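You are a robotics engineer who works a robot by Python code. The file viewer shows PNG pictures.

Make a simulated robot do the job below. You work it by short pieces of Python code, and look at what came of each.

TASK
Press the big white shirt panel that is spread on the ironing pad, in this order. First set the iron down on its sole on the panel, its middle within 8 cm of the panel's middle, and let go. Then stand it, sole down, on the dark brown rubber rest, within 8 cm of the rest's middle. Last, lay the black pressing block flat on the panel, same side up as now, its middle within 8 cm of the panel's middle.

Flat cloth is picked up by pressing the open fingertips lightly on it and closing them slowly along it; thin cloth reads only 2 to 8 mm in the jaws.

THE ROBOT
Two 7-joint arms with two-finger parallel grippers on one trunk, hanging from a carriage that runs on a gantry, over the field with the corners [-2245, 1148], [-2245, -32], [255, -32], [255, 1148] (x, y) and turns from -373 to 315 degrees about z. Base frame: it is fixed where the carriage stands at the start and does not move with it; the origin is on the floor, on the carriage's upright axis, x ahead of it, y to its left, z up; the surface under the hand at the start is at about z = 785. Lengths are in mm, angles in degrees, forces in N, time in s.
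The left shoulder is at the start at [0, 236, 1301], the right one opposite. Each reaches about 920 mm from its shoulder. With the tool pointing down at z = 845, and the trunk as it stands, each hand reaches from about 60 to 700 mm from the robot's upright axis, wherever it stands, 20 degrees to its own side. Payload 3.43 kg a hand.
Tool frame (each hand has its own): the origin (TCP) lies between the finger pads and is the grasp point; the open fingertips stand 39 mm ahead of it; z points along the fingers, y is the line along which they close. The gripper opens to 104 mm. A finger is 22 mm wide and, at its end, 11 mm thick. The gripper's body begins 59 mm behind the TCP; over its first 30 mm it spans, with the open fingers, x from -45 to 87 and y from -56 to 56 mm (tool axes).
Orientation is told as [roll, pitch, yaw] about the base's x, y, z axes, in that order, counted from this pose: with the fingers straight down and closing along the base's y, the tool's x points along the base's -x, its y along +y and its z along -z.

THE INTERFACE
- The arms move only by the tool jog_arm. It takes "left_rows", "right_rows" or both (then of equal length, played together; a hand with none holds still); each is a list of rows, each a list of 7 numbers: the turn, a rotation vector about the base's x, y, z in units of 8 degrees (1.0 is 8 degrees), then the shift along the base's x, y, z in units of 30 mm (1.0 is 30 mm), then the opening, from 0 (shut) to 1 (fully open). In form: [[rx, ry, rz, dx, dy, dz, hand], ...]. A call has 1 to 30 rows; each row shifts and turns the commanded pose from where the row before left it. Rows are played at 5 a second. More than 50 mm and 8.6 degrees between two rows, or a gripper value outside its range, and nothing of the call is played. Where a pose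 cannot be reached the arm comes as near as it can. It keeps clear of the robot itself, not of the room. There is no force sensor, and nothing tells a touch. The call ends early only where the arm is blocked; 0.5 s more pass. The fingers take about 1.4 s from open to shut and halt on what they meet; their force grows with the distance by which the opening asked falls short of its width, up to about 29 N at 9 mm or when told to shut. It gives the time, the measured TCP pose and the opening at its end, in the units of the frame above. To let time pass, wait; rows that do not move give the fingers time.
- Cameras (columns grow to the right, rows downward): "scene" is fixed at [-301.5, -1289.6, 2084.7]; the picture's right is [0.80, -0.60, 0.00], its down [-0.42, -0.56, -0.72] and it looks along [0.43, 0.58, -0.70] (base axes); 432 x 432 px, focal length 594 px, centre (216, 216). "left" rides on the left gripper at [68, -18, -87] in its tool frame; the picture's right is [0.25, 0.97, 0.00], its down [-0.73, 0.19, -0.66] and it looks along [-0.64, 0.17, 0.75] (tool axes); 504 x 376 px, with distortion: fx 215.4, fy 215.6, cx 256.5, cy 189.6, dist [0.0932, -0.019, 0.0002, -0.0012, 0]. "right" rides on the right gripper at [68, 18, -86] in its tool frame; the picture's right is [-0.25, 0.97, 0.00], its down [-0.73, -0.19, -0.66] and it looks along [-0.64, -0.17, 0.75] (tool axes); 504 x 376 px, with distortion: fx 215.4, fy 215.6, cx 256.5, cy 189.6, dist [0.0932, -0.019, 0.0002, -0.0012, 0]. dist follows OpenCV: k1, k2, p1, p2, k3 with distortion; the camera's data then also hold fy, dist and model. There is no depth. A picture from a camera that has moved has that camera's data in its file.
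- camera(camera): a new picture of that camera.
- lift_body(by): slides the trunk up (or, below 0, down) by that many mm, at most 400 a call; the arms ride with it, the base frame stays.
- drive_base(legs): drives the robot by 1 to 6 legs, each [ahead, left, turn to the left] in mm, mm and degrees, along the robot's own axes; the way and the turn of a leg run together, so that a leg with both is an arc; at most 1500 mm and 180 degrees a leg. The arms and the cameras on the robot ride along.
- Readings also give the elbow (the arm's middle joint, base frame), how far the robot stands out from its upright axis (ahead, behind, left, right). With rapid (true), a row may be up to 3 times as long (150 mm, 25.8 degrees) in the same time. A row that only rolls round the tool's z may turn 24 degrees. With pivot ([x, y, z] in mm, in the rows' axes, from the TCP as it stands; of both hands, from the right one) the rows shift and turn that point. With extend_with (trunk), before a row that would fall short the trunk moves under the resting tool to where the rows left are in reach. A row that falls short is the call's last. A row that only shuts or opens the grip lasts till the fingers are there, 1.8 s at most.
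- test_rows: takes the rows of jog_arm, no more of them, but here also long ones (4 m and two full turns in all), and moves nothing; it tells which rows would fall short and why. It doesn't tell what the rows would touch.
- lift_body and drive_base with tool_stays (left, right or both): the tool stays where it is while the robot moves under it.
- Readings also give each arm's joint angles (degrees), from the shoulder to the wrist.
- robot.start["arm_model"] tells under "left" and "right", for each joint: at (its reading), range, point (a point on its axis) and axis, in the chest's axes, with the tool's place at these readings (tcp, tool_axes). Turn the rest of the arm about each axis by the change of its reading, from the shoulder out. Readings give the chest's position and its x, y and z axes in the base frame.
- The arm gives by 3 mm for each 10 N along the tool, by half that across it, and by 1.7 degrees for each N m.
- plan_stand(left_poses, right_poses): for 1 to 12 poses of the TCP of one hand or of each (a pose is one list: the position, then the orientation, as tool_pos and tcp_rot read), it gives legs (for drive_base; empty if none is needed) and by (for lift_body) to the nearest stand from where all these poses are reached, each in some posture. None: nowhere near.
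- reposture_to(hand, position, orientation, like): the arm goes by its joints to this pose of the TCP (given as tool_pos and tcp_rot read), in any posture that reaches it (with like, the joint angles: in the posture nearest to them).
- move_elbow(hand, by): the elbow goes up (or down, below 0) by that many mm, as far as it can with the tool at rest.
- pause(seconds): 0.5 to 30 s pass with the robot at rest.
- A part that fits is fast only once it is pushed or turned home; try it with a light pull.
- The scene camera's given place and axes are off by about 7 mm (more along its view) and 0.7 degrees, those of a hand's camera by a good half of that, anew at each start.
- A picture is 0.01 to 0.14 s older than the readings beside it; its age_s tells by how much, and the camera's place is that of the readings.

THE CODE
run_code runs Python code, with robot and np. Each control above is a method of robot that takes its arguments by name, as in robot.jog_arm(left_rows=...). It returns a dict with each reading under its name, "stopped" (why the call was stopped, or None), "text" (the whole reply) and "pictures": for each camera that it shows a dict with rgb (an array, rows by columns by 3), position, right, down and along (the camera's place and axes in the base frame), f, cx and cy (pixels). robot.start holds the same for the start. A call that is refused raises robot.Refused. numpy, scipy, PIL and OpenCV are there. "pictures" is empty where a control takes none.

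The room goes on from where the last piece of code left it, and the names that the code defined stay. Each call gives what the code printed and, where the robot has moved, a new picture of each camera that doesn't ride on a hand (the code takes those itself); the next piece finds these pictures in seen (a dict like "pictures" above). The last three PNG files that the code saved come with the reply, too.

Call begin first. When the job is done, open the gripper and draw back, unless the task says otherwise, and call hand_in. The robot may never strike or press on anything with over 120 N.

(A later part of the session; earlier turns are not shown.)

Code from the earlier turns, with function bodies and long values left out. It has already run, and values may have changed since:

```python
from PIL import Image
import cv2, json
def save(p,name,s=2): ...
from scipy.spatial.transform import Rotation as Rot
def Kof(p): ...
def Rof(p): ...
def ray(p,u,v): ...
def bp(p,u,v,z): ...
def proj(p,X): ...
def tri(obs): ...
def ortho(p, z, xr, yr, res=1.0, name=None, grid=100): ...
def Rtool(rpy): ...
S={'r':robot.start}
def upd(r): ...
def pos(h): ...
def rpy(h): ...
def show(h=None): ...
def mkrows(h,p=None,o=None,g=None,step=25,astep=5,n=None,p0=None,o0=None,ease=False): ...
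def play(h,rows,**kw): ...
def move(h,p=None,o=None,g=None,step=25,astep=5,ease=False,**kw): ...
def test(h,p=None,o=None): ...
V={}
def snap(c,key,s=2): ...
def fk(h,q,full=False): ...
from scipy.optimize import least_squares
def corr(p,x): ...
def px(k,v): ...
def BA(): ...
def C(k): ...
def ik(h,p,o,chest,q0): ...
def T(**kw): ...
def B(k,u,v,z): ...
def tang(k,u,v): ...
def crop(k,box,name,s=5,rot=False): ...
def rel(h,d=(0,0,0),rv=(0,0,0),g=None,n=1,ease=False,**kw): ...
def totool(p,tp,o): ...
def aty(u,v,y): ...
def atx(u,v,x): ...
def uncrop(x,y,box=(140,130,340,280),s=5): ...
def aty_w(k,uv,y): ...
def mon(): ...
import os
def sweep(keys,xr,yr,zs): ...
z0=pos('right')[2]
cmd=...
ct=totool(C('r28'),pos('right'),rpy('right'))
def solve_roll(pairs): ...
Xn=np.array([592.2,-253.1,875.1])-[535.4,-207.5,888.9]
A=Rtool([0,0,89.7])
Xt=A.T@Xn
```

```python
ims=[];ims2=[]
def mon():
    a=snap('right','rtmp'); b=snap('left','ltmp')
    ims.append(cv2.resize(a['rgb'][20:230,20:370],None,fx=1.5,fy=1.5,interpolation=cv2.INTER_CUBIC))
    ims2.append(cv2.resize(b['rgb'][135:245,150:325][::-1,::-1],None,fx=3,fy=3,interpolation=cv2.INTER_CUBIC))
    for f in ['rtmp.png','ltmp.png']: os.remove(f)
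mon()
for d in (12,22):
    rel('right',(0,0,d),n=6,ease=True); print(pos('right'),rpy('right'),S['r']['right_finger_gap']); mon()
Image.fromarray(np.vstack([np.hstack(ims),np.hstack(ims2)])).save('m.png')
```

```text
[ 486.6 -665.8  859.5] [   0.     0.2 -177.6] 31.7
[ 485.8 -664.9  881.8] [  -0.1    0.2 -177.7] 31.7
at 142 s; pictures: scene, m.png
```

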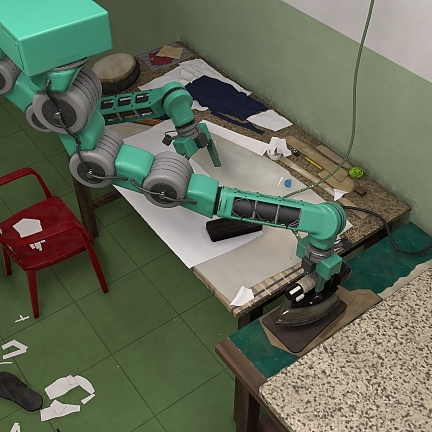

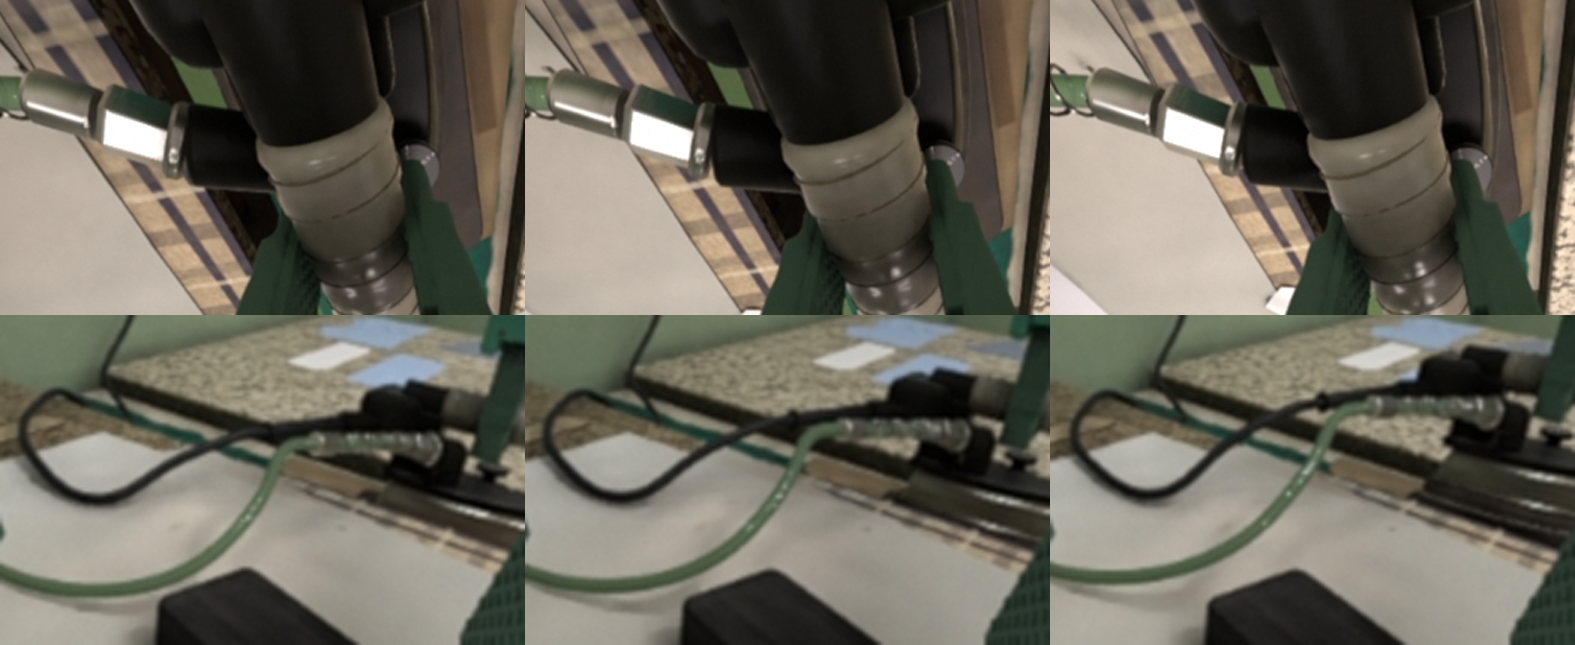

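```python
def gray(k): return cv2.cvtColor(V[k]['rgb'],cv2.COLOR_RGB2GRAY).astype(np.float32)
def nutpos(k):
    g=gray(k)[70:140,70:160]; m=(g>235).astype(np.uint8)
    n,l,st,ce=cv2.connectedComponentsWithStats(m); i=1+np.argmax(st[1:,4]); return (ce[i]+70)*2
def ringx(k):
    return None
print(nutpos('r27'),nutpos('r28'),nutpos('rtmp'))
def ingrip(k): return (nutpos('r27')[0]-nutpos(k)[0])/3.45
move('right',[486,-666,858],None,step=5,ease=True); show('right')
snap('right','r29'); print('roll',ingrip('r29'),ingrip('r28'))
```

```text
[233.04 213.39] [216.51 220.91] [229.67 217.72]
right [486.2, -666.0, 860.1] [-0.2, 0.4, -177.6] gap 31.7 q [45.2, 17.9, 40.7, 22.1, 151.1, 96.6, -76.9] el [228.0, -409.6, 1169.5]
t 144.4 stopped None chest [81.5, -24.9, 1377.7] base [81.1, -24.5, 0.1]
roll 1.1655986509973804 4.79079345022084
at 144 s; pictures: scene, r29.png
```

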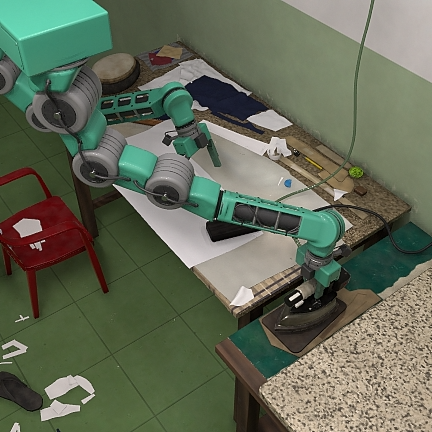

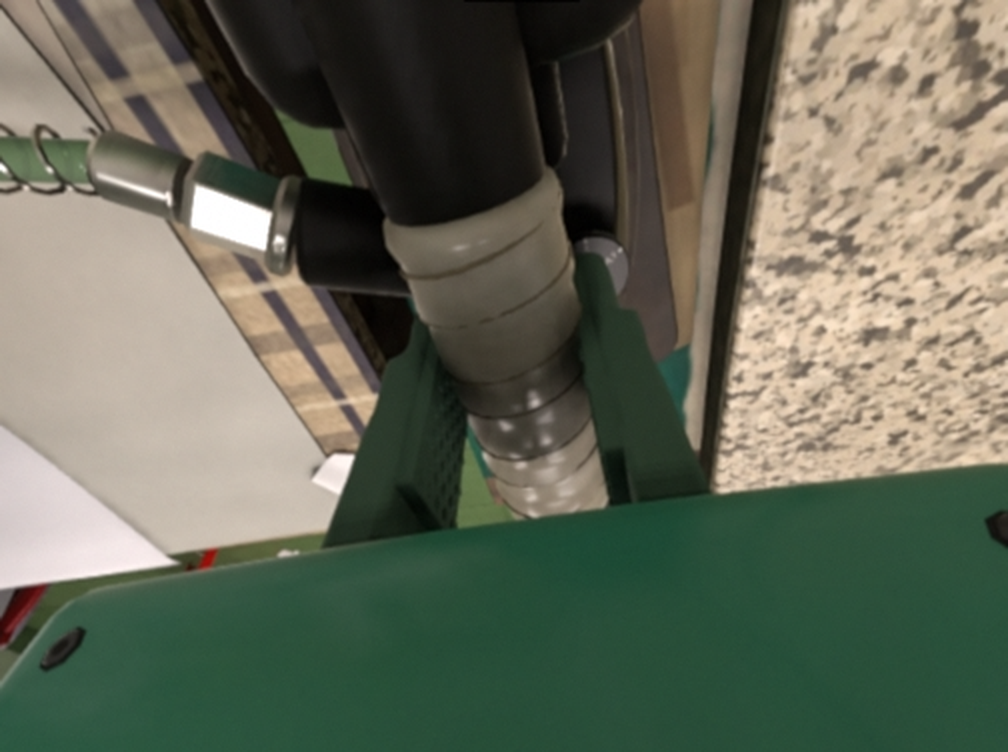

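```python
ims=[cv2.resize(V[k]['rgb'][0:200,20:350],None,fx=2.5,fy=2.5,interpolation=cv2.INTER_CUBIC) for k in ['r14','r27','r28','r29']]
Image.fromarray(np.vstack([np.hstack(ims[:2]),np.hstack(ims[2:])])).save('m.png')
snap('scene','s9',3); snap('left','l16')
ims=[cv2.resize(V[k]['rgb'][250:360,255:375],None,fx=5,fy=5,interpolation=cv2.INTER_CUBIC) for k in ['s7','s8','s9']]
Image.fromarray(np.hstack(ims)).save('a.png'); os.remove('s9.png'); os.remove('l16.png')
```

```text
at 144 s; pictures: m.png, a.png
```

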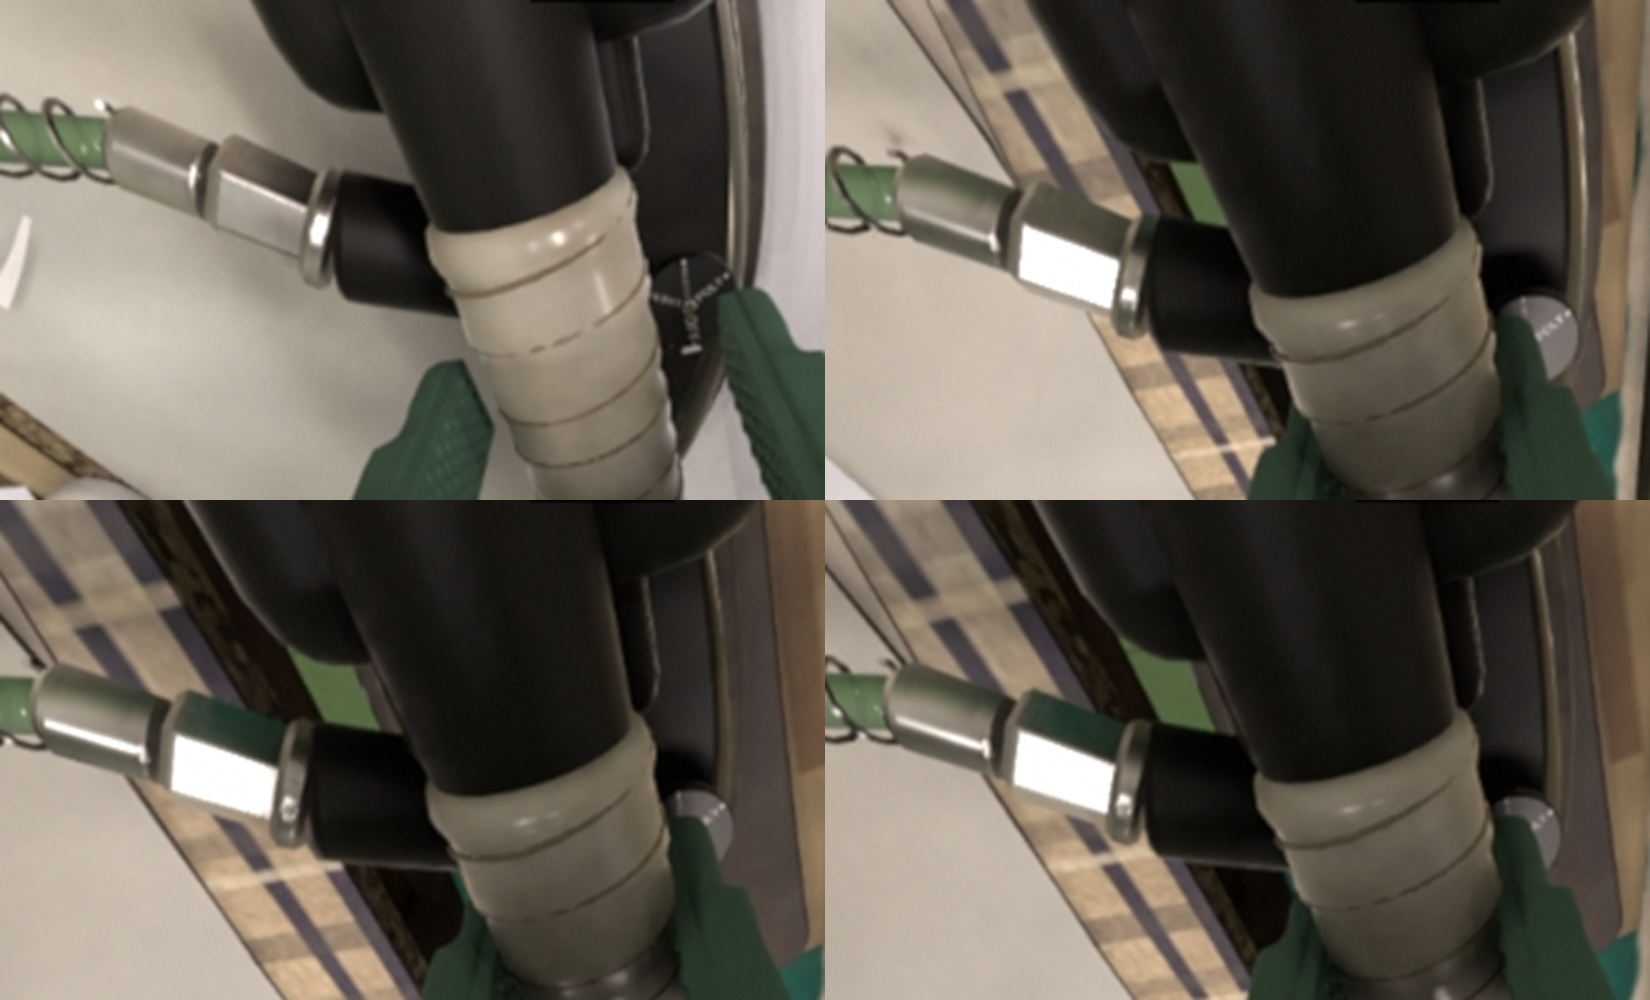

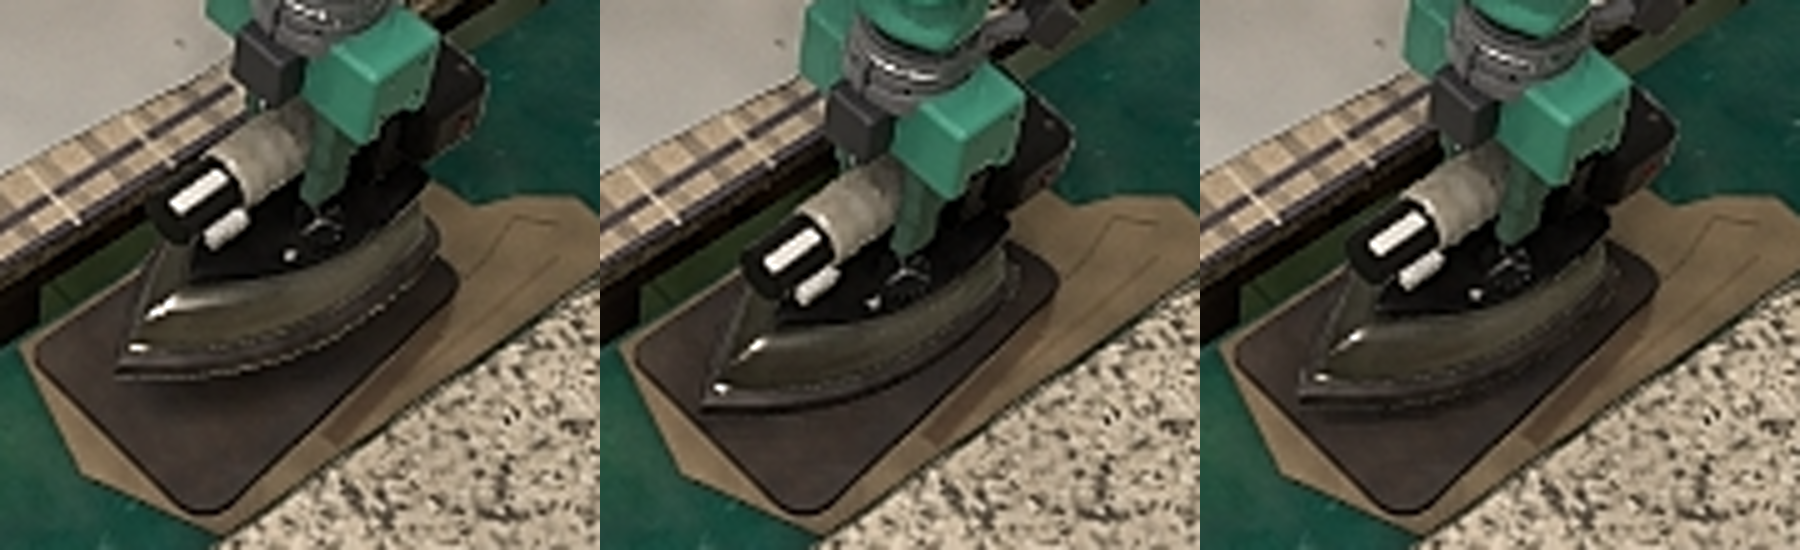

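```python
move('right',[486,-676,857],None,step=3,ease=True); show('right')
z0=pos('right')[2]; cmd=0
for i in range(6):
    rel('right',(0,0,-3),n=2); cmd+=3
    lag=pos('right')[2]-(z0-cmd)
    print(pos('right'),rpy('right'),S['r']['right_finger_gap'],round(lag,1))
    if lag>3: break
snap('right','r30'); snap('scene','s10',3); crop('s10',(240,230,400,380),'s10.png',6)
```

```text
right [487.7, -676.4, 855.6] [0.1, -0.1, -177.7] gap 31.7 q [45.6, 21.6, 37.6, 20.4, 151.1, 95.2, -76.6] el [233.9, -419.9, 1176.4]
t 146.3 stopped None chest [81.6, -24.7, 1377.7] base [81.1, -24.5, 0.1]
[ 486.6 -676.2  852.3] [   0.    -0.1 -177.9] 31.7 -0.3
[ 486.6 -676.8  849.7] [   0.    -0.1 -178. ] 31.7 0.1
[ 486.6 -677.   849.4] [   0.     0.1 -177.7] 31.7 2.8
[ 485.6 -676.4  848.9] [   0.1    0.3 -177.7] 31.7 5.3
at 149 s; pictures: scene, r30.png, s10.png
```

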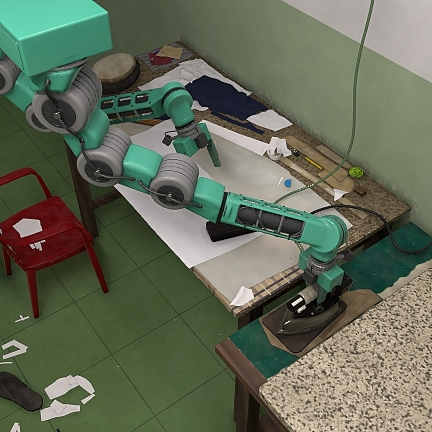

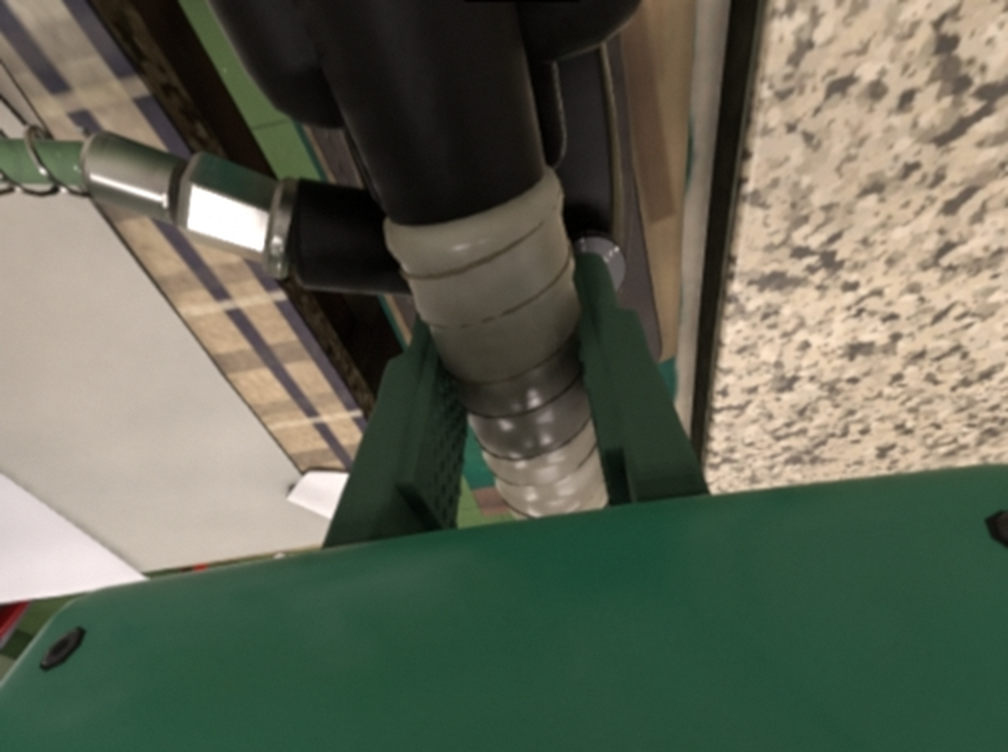

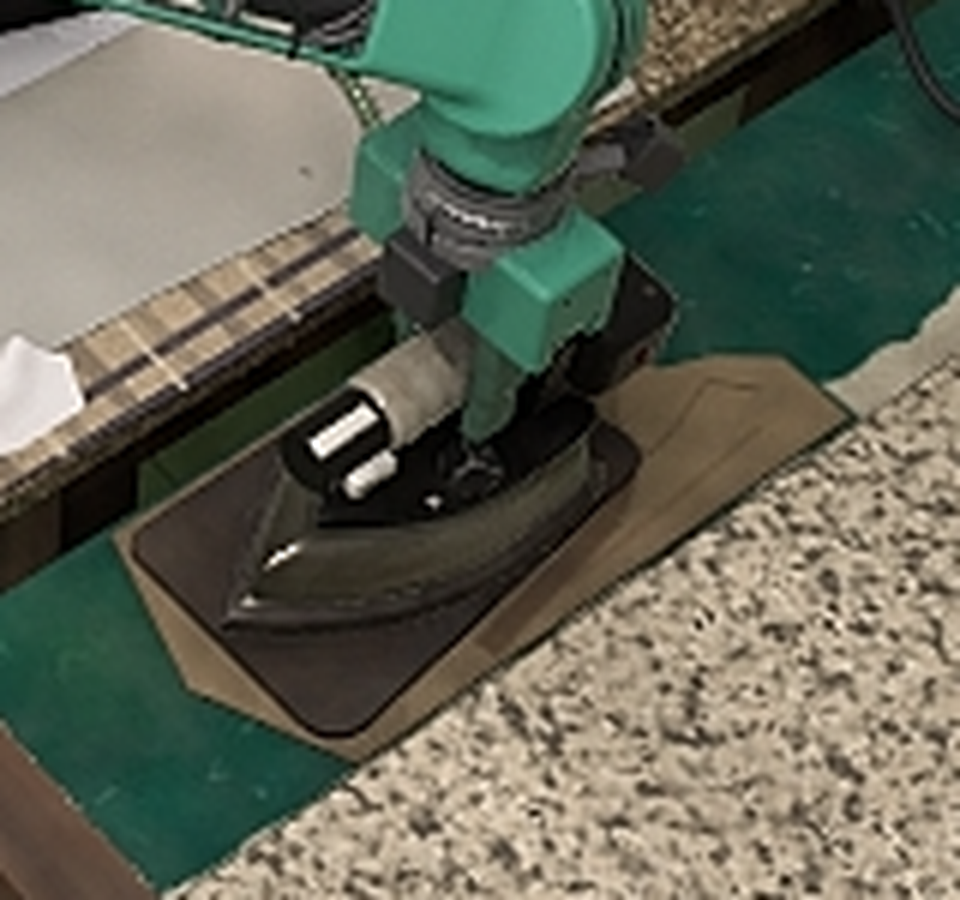

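```python
ims=[];ims2=[]
mon()
for i in range(2):
    r=rel('right',(0,0,0.5),rv=(-2.5,0,0),n=3,pivot=[0,-41,-113]); print(pos('right'),rpy('right'),S['r']['right_finger_gap']); mon()
Image.fromarray(np.vstack([np.hstack(ims),np.hstack(ims2)])).save('m.png')
snap('scene','s11',3); crop('s11',(240,230,400,380),'s11.png',6)
```

```text
[ 488.1 -673.5  846.4] [   2.8    0.2 -178. ] 31.7
[ 486.6 -669.7  843.7] [   5.6    0.  -178. ] 31.7
at 151 s; pictures: scene, m.png, s11.png
```

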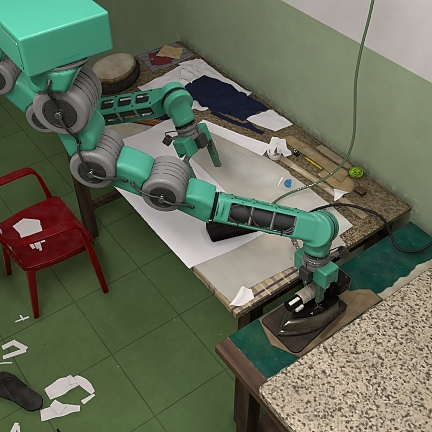

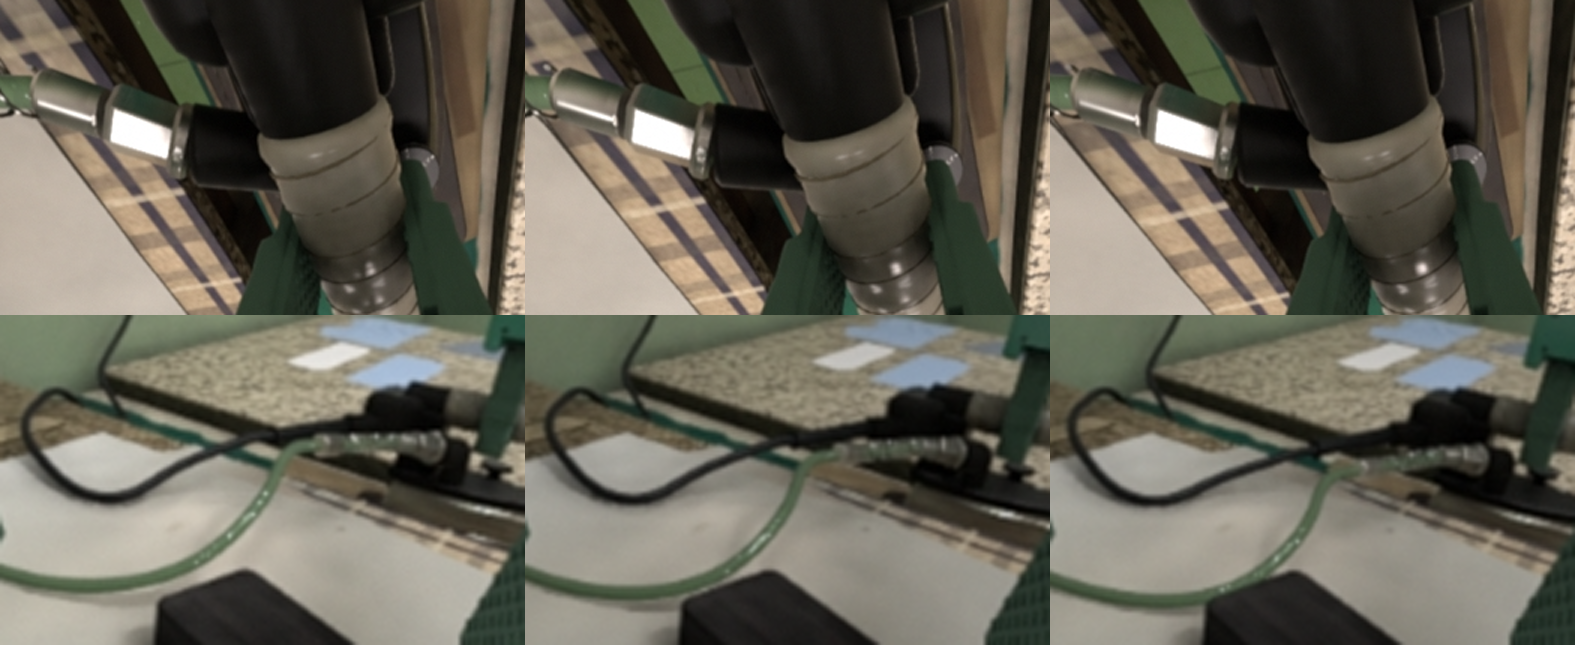

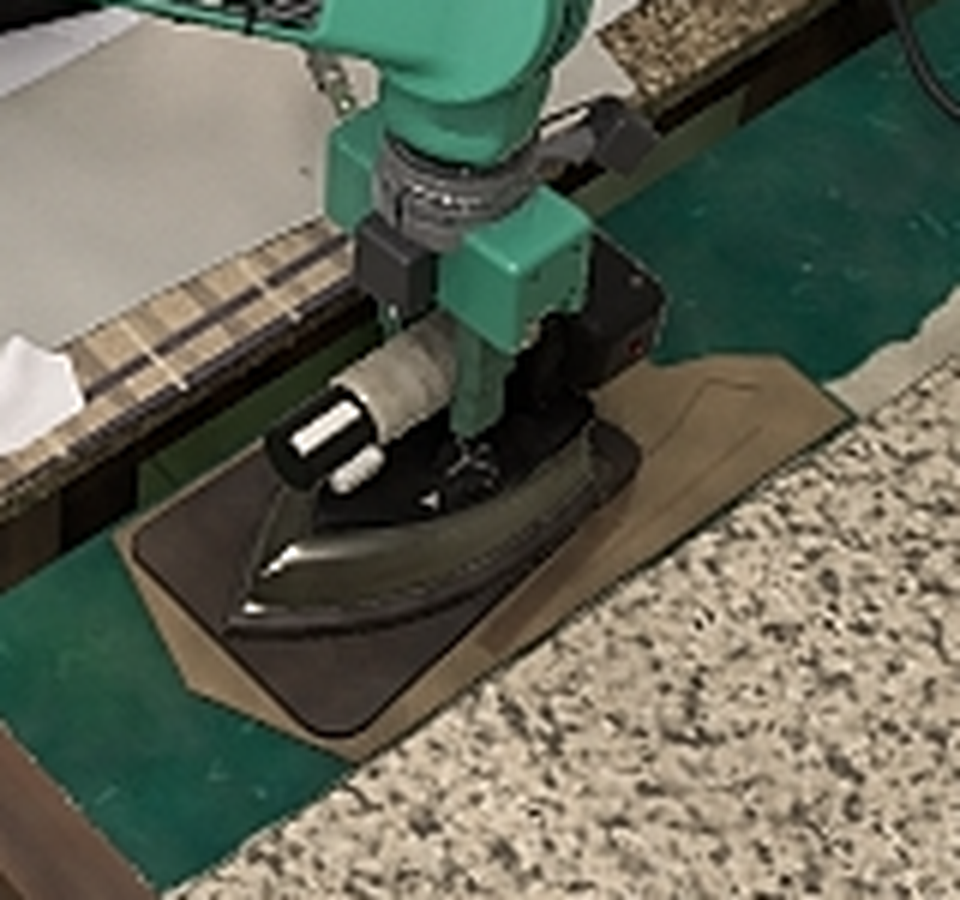

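```python
ims=[];ims2=[]
r=rel('right',(0,0,1.0),rv=(-2.5,0,0),n=3,pivot=[0,-46,-108]); print(pos('right'),rpy('right'),S['r']['right_finger_gap']); mon()
rel('right',(0,0,2.0),n=2); print(pos('right'),rpy('right'))
play('right',[[0,0,0,0,0,0,g] for g in (0.22,0.27,0.31)]); print(pos('right'),rpy('right'),S['r']['right_finger_gap']); mon()
play('right',[[0,0,0,0,0,0,g] for g in (0.35,0.40,0.46)]); print(pos('right'),rpy('right'),S['r']['right_finger_gap']); mon()
Image.fromarray(np.vstack([np.hstack(ims),np.hstack(ims2)])).save('m.png')
snap('right','r31')
snap('scene','s12',3); crop('s12',(240,230,400,380),'s12.png',6)
```

```text
[ 486.9 -664.7  842.8] [   7.3   -0.2 -178.1] 31.1
[ 486.6 -663.2  844.4] [   7.4   -0.5 -178. ]
[ 491.  -663.   845.1] [   7.8   -0.3 -177.5] 33.2
[ 490.4 -667.5  846. ] [   7.7   -0.1 -177.5] 47.4
at 155 s; pictures: scene, m.png, r31.png, s12.png
```

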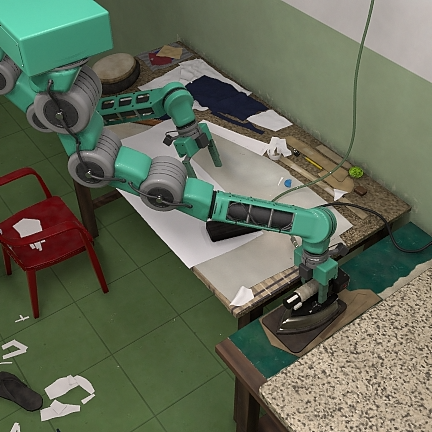

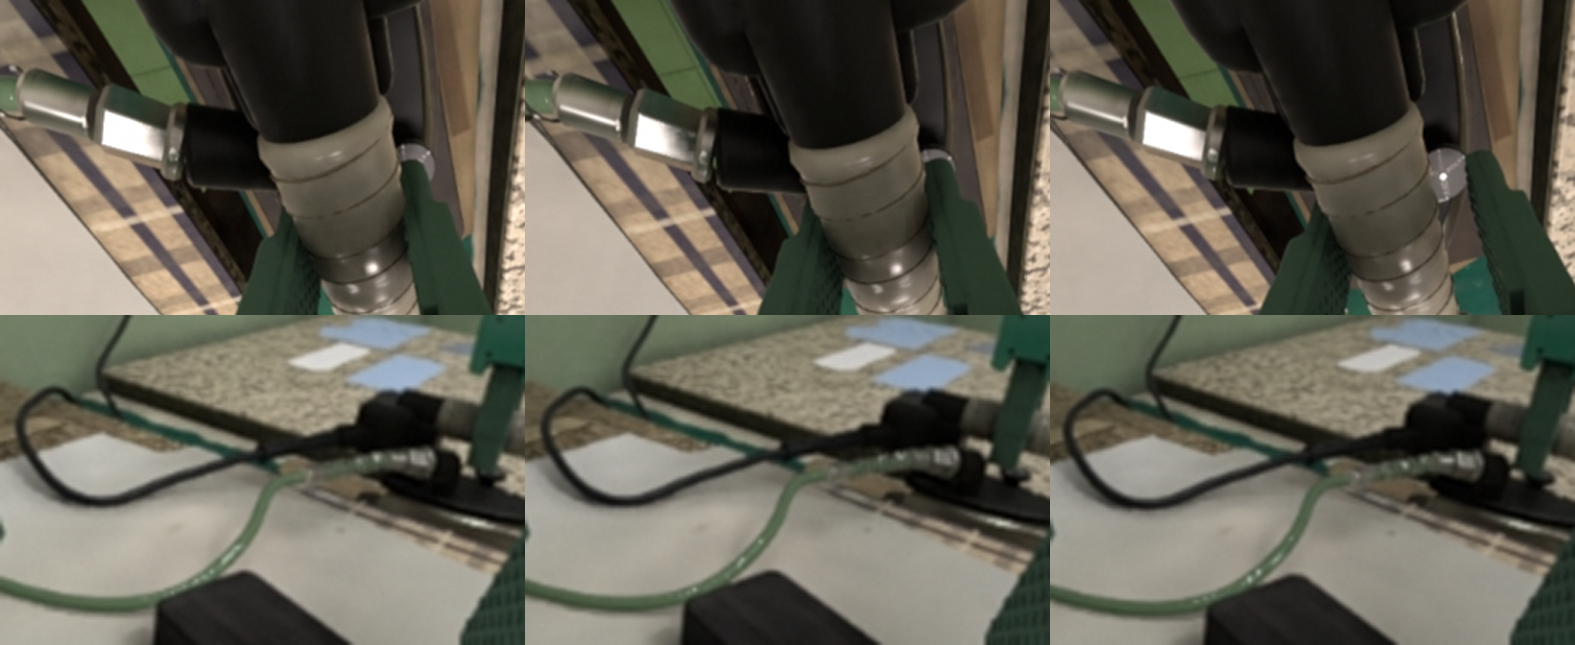

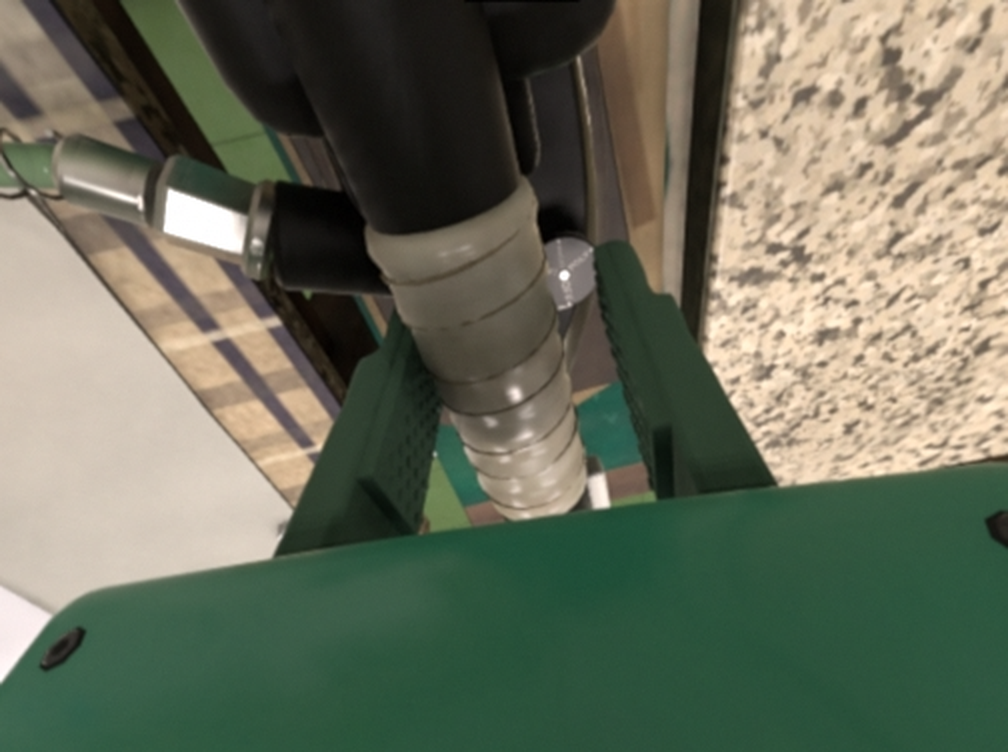

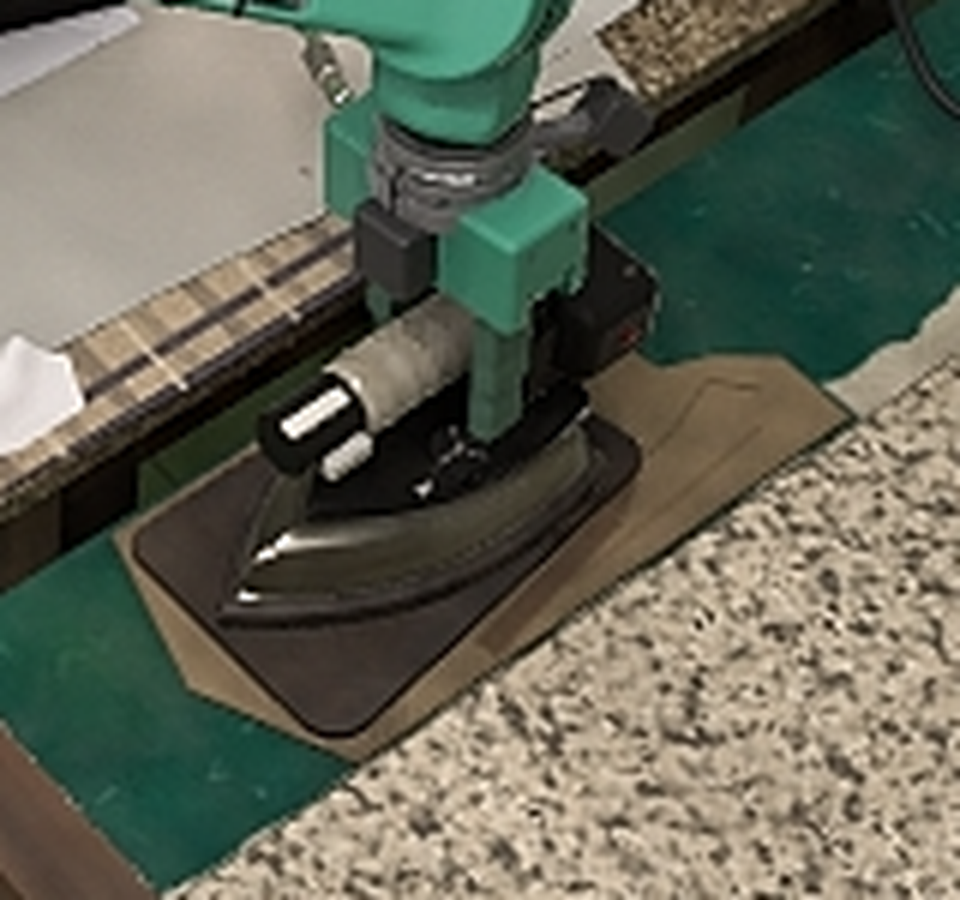

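```python
rel('right',(0,3,3),g=0.53,n=2)
rel('right',(0,8,60),n=6,ease=True); show('right')
move('right',[490,-662,970],[0,0,182],step=15); show('right')
snap('right','r32')
move('right',[520,-600,980],[0,0,182],step=15); show('right')
snap('right','r33')
snap('scene','s13',3); crop('s13',(240,230,400,380),'s13.png',6)
```

```text
right [485.8, -651.2, 902.7] [7.6, -0.3, -177.5] gap 55.6 q [41.7, 3.8, 52.1, 32.8, 143.2, 100.6, -74.8] el [204.8, -369.9, 1157.5]
t 158.5 stopped None chest [81.6, -26.7, 1383.6] base [81.1, -24.5, 0.1]
right [491.1, -660.8, 971.8] [-0.1, -0.2, -177.9] gap 55.6 q [44.2, 11.0, 56.1, 27.2, 141.3, 115.9, -85.1] el [220.5, -396.4, 1193.6]
t 160.0 stopped None chest [81.6, -26.7, 1383.6] base [81.1, -24.5, 0.1]
right [520.1, -600.2, 980.0] [0.1, -0.2, -178.4] gap 55.6 q [37.6, 4.5, 60.3, 31.8, 139.3, 119.2, -79.7] el [221.2, -370.7, 1187.3]
t 161.5 stopped None chest [81.6, -26.6, 1383.6] base [81.1, -24.5, 0.1]
at 161 s; pictures: scene, r32.png, r33.png, s13.png
```

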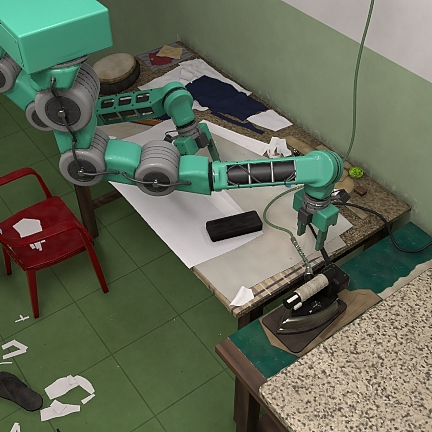

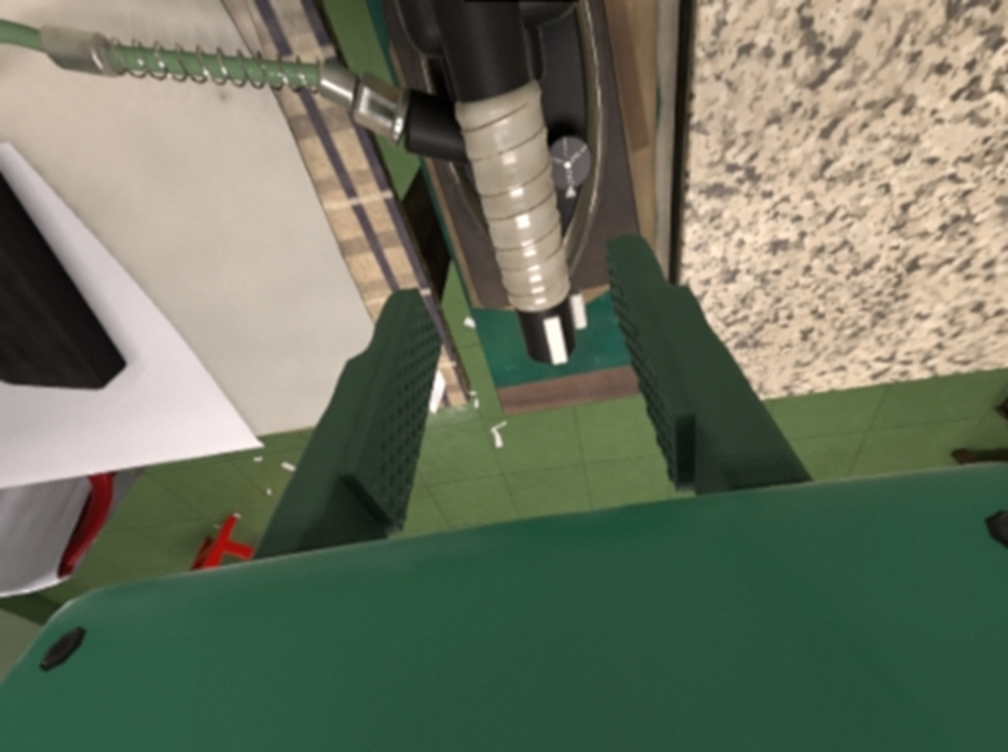

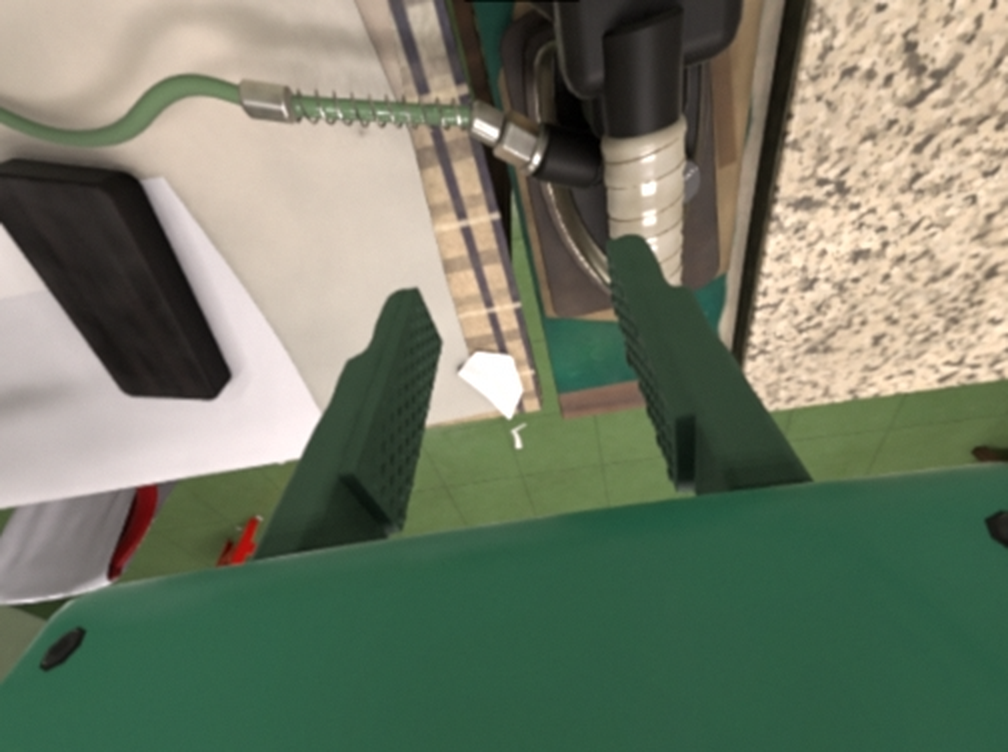

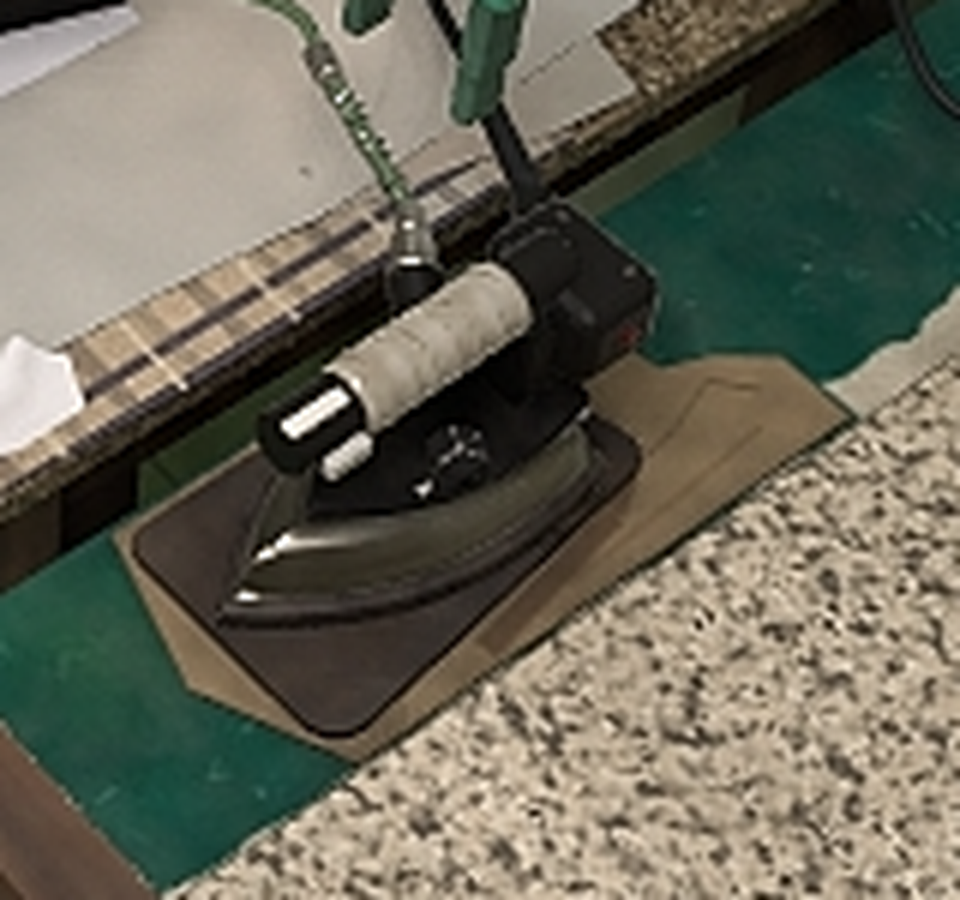

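```python
def sc(x,y,box=(240,230),s=6): return (((x+.5)/s+box[0])*3-.5,((y+.5)/s+box[1])*3-.5)
model={'stripR':[534.1,-146,908.3],'stripF':[535.2,-114.6,908],'dial':[509.9,-203.8,849.7],'ferr':[699.5,-297.9,875.8],'nut':[592.2,-253.1,875.1],'tip':[535.2,-85.9,790],'lamp':[495.2,-289.7,875]}
obs=[('stripR','r32',(551,318)),('stripF','r32',(560,363)),('dial','r32',(568,163)),('ferr','r32',(78,50)),('ferr','r33',(265,100)),('nut','r32',(378,106)),('nut','r33',(519,144)),
('tip','s13',sc(217,620)),('lamp','s13',sc(628,338)),('dial','s13',sc(460,450)),('stripR','s13',sc(347,394)),('stripF','s13',sc(285,433)),('ferr','s13',sc(320,60))]
c0=np.array([536.,-186,785])
def f(x):
    Rm=Rot.from_euler('xyz',x[3:],degrees=True)
    return np.concatenate([proj(C(k),Rm.apply(np.array(model[n])-c0)+x[:3])[0]-px(k,uv) for n,k,uv in obs])
s=least_squares(f,[465,-665,737,0,0,92],loss='soft_l1'); print(s.x,np.abs(s.fun).max())
move('left',[380,200,1020],[0,-10,-80],step=25); show('left')
move('right',[470,-470,1010],[0,0,100],astep=7); 
move('right',[420,-325,1000],[0,0,0],astep=7,g=1.0); show('right')
snap('right','r34')
```

```text
[ 465.06 -662.09  734.73    0.52   -0.95   92.15] 2.2698121161462836
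left [378.8, 203.5, 1017.4] [0.2, -10.1, -79.9] gap 104.1 q [6.0, -48.0, 52.6, 108.2, 132.6, 145.6, 39.9] el [14.0, 201.5, 1116.1]
t 166.0 stopped None chest [81.5, -26.7, 1383.6] base [81.1, -24.5, 0.1]
right [419.9, -325.8, 998.9] [-0.4, -0.3, 0.2] gap 103.7 q [10.4, -34.5, 47.0, 100.2, 120.1, 147.1, 109.7] el [60.8, -258.6, 1102.0]
t 172.2 stopped None chest [81.8, -25.3, 1386.2] base [81.1, -24.5, 0.1]
at 172 s; pictures: scene, r34.png
```

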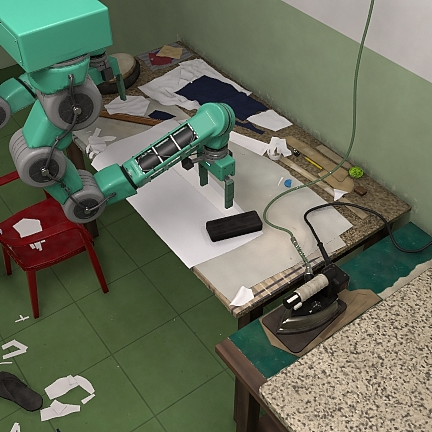

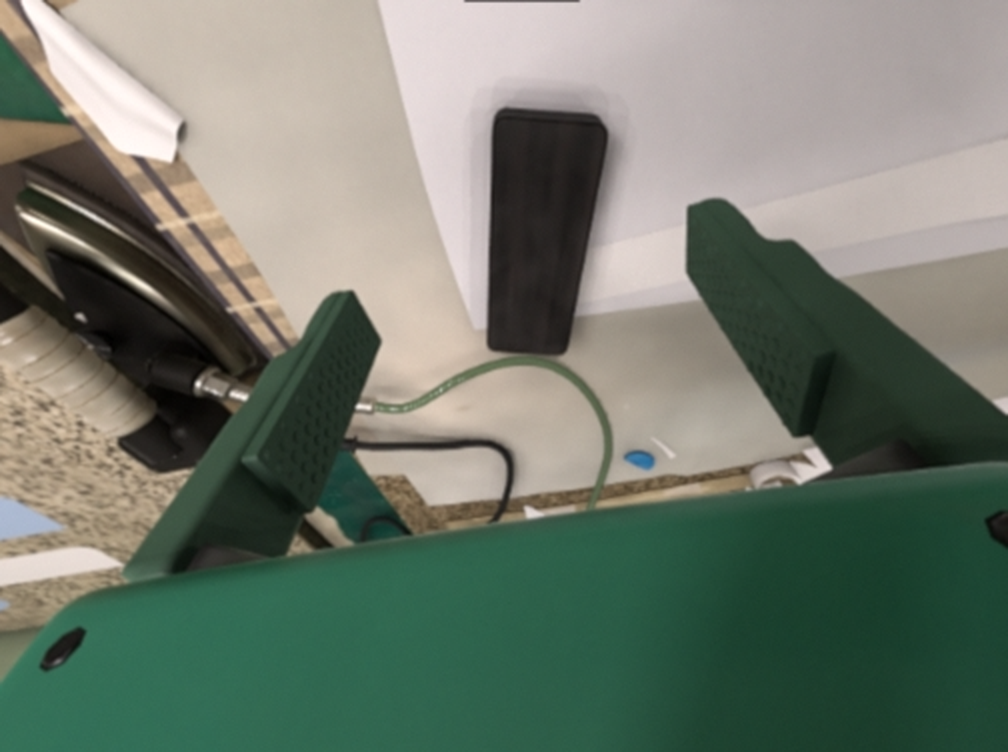

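```python
ims=[ortho(C(k),815,(380,620),(-420,-240),0.45,None,20) for k in ['r34','r33','l15','r0']]
Image.fromarray(np.hstack(ims)).save('a.png')
print(B('l15',368,93,785), B('l15',547,268,785))
p=C('l15')
X=B('l15',547,268,785); 
for h in (20,25,30,35): print(h,proj(p,X+[0,0,h])*2)
crop('l15',(140,30,290,170),'b.png',6,True)
```

```text
[ 419.16 -278.42  785.  ] [ 567.77 -323.11  785.  ]
20 [[544.43 289.26]]
25 [[543.91 294.85]]
30 [[543.37 300.51]]
35 [[542.84 306.24]]
at 172 s; pictures: a.png, b.png
```

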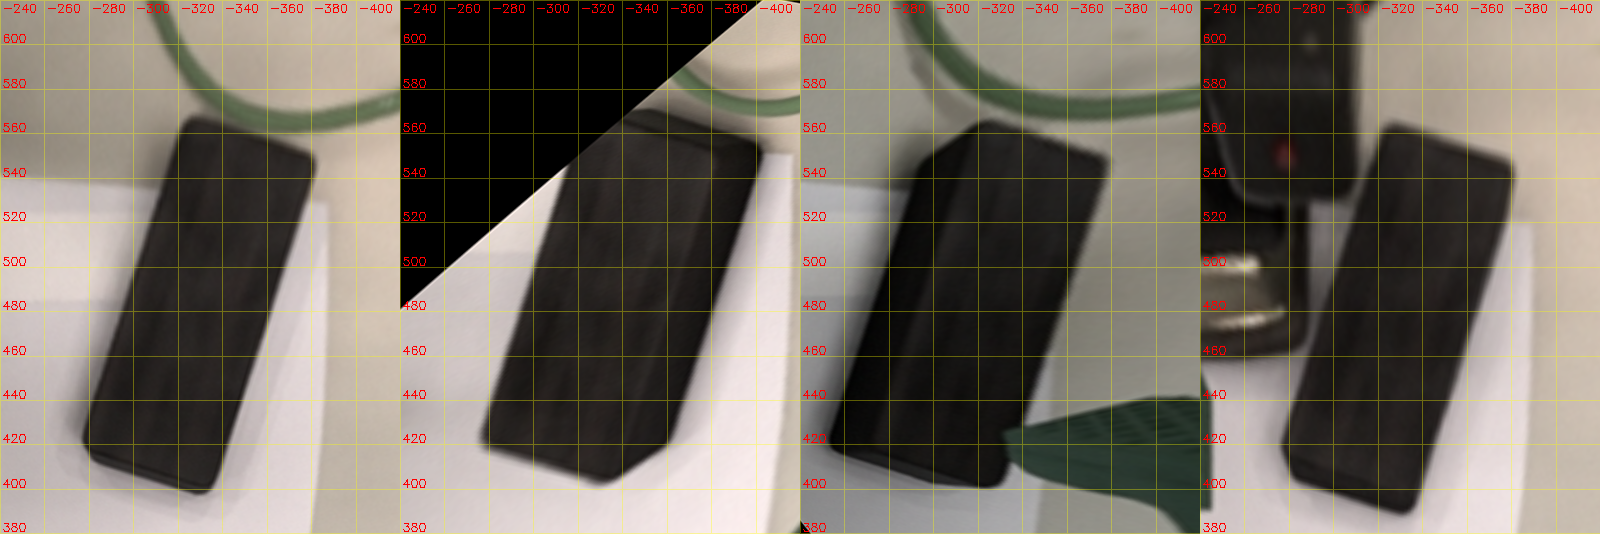

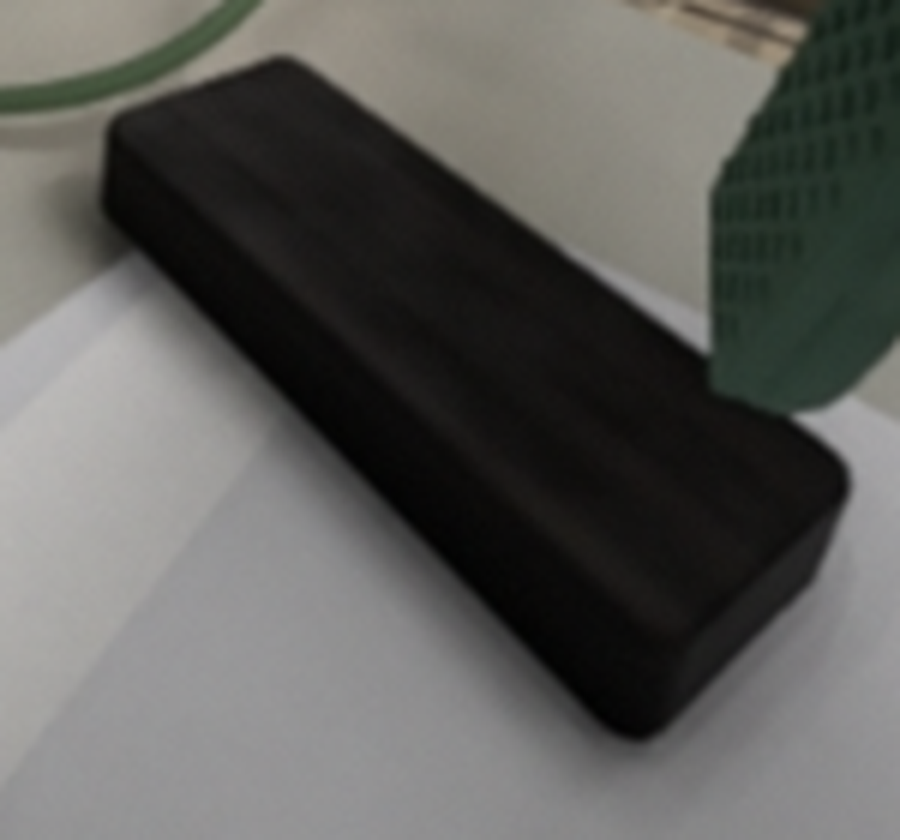

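```python
move('right',[485,-330,900],[0,0,-17.3],g=0.8,step=18); show('right')
snap('right','r35')
ortho(C('r35'),815,(400,620),(-420,-240),0.35,'a.png',20)
move('right',[485,-330,860],[0,0,-17.3],g=0.8,step=10); show('right')
snap('right','r36')
```

```text
right [485.2, -330.3, 900.7] [0.0, 0.3, -17.3] gap 83.5 q [9.7, -14.5, 27.8, 87.4, 135.7, 125.9, 143.2] el [117.3, -264.8, 1081.7]
t 174.2 stopped None chest [81.7, -25.3, 1386.2] base [81.1, -24.5, 0.1]
right [484.5, -331.2, 858.2] [0.1, -0.1, -17.3] gap 83.5 q [9.6, -12.9, 23.4, 84.8, 140.8, 116.9, 148.5] el [112.1, -266.2, 1076.0]
t 175.6 stopped None chest [81.9, -25.3, 1386.2] base [81.1, -24.5, 0.1]
at 176 s; pictures: scene, r35.png, a.png, r36.png
```

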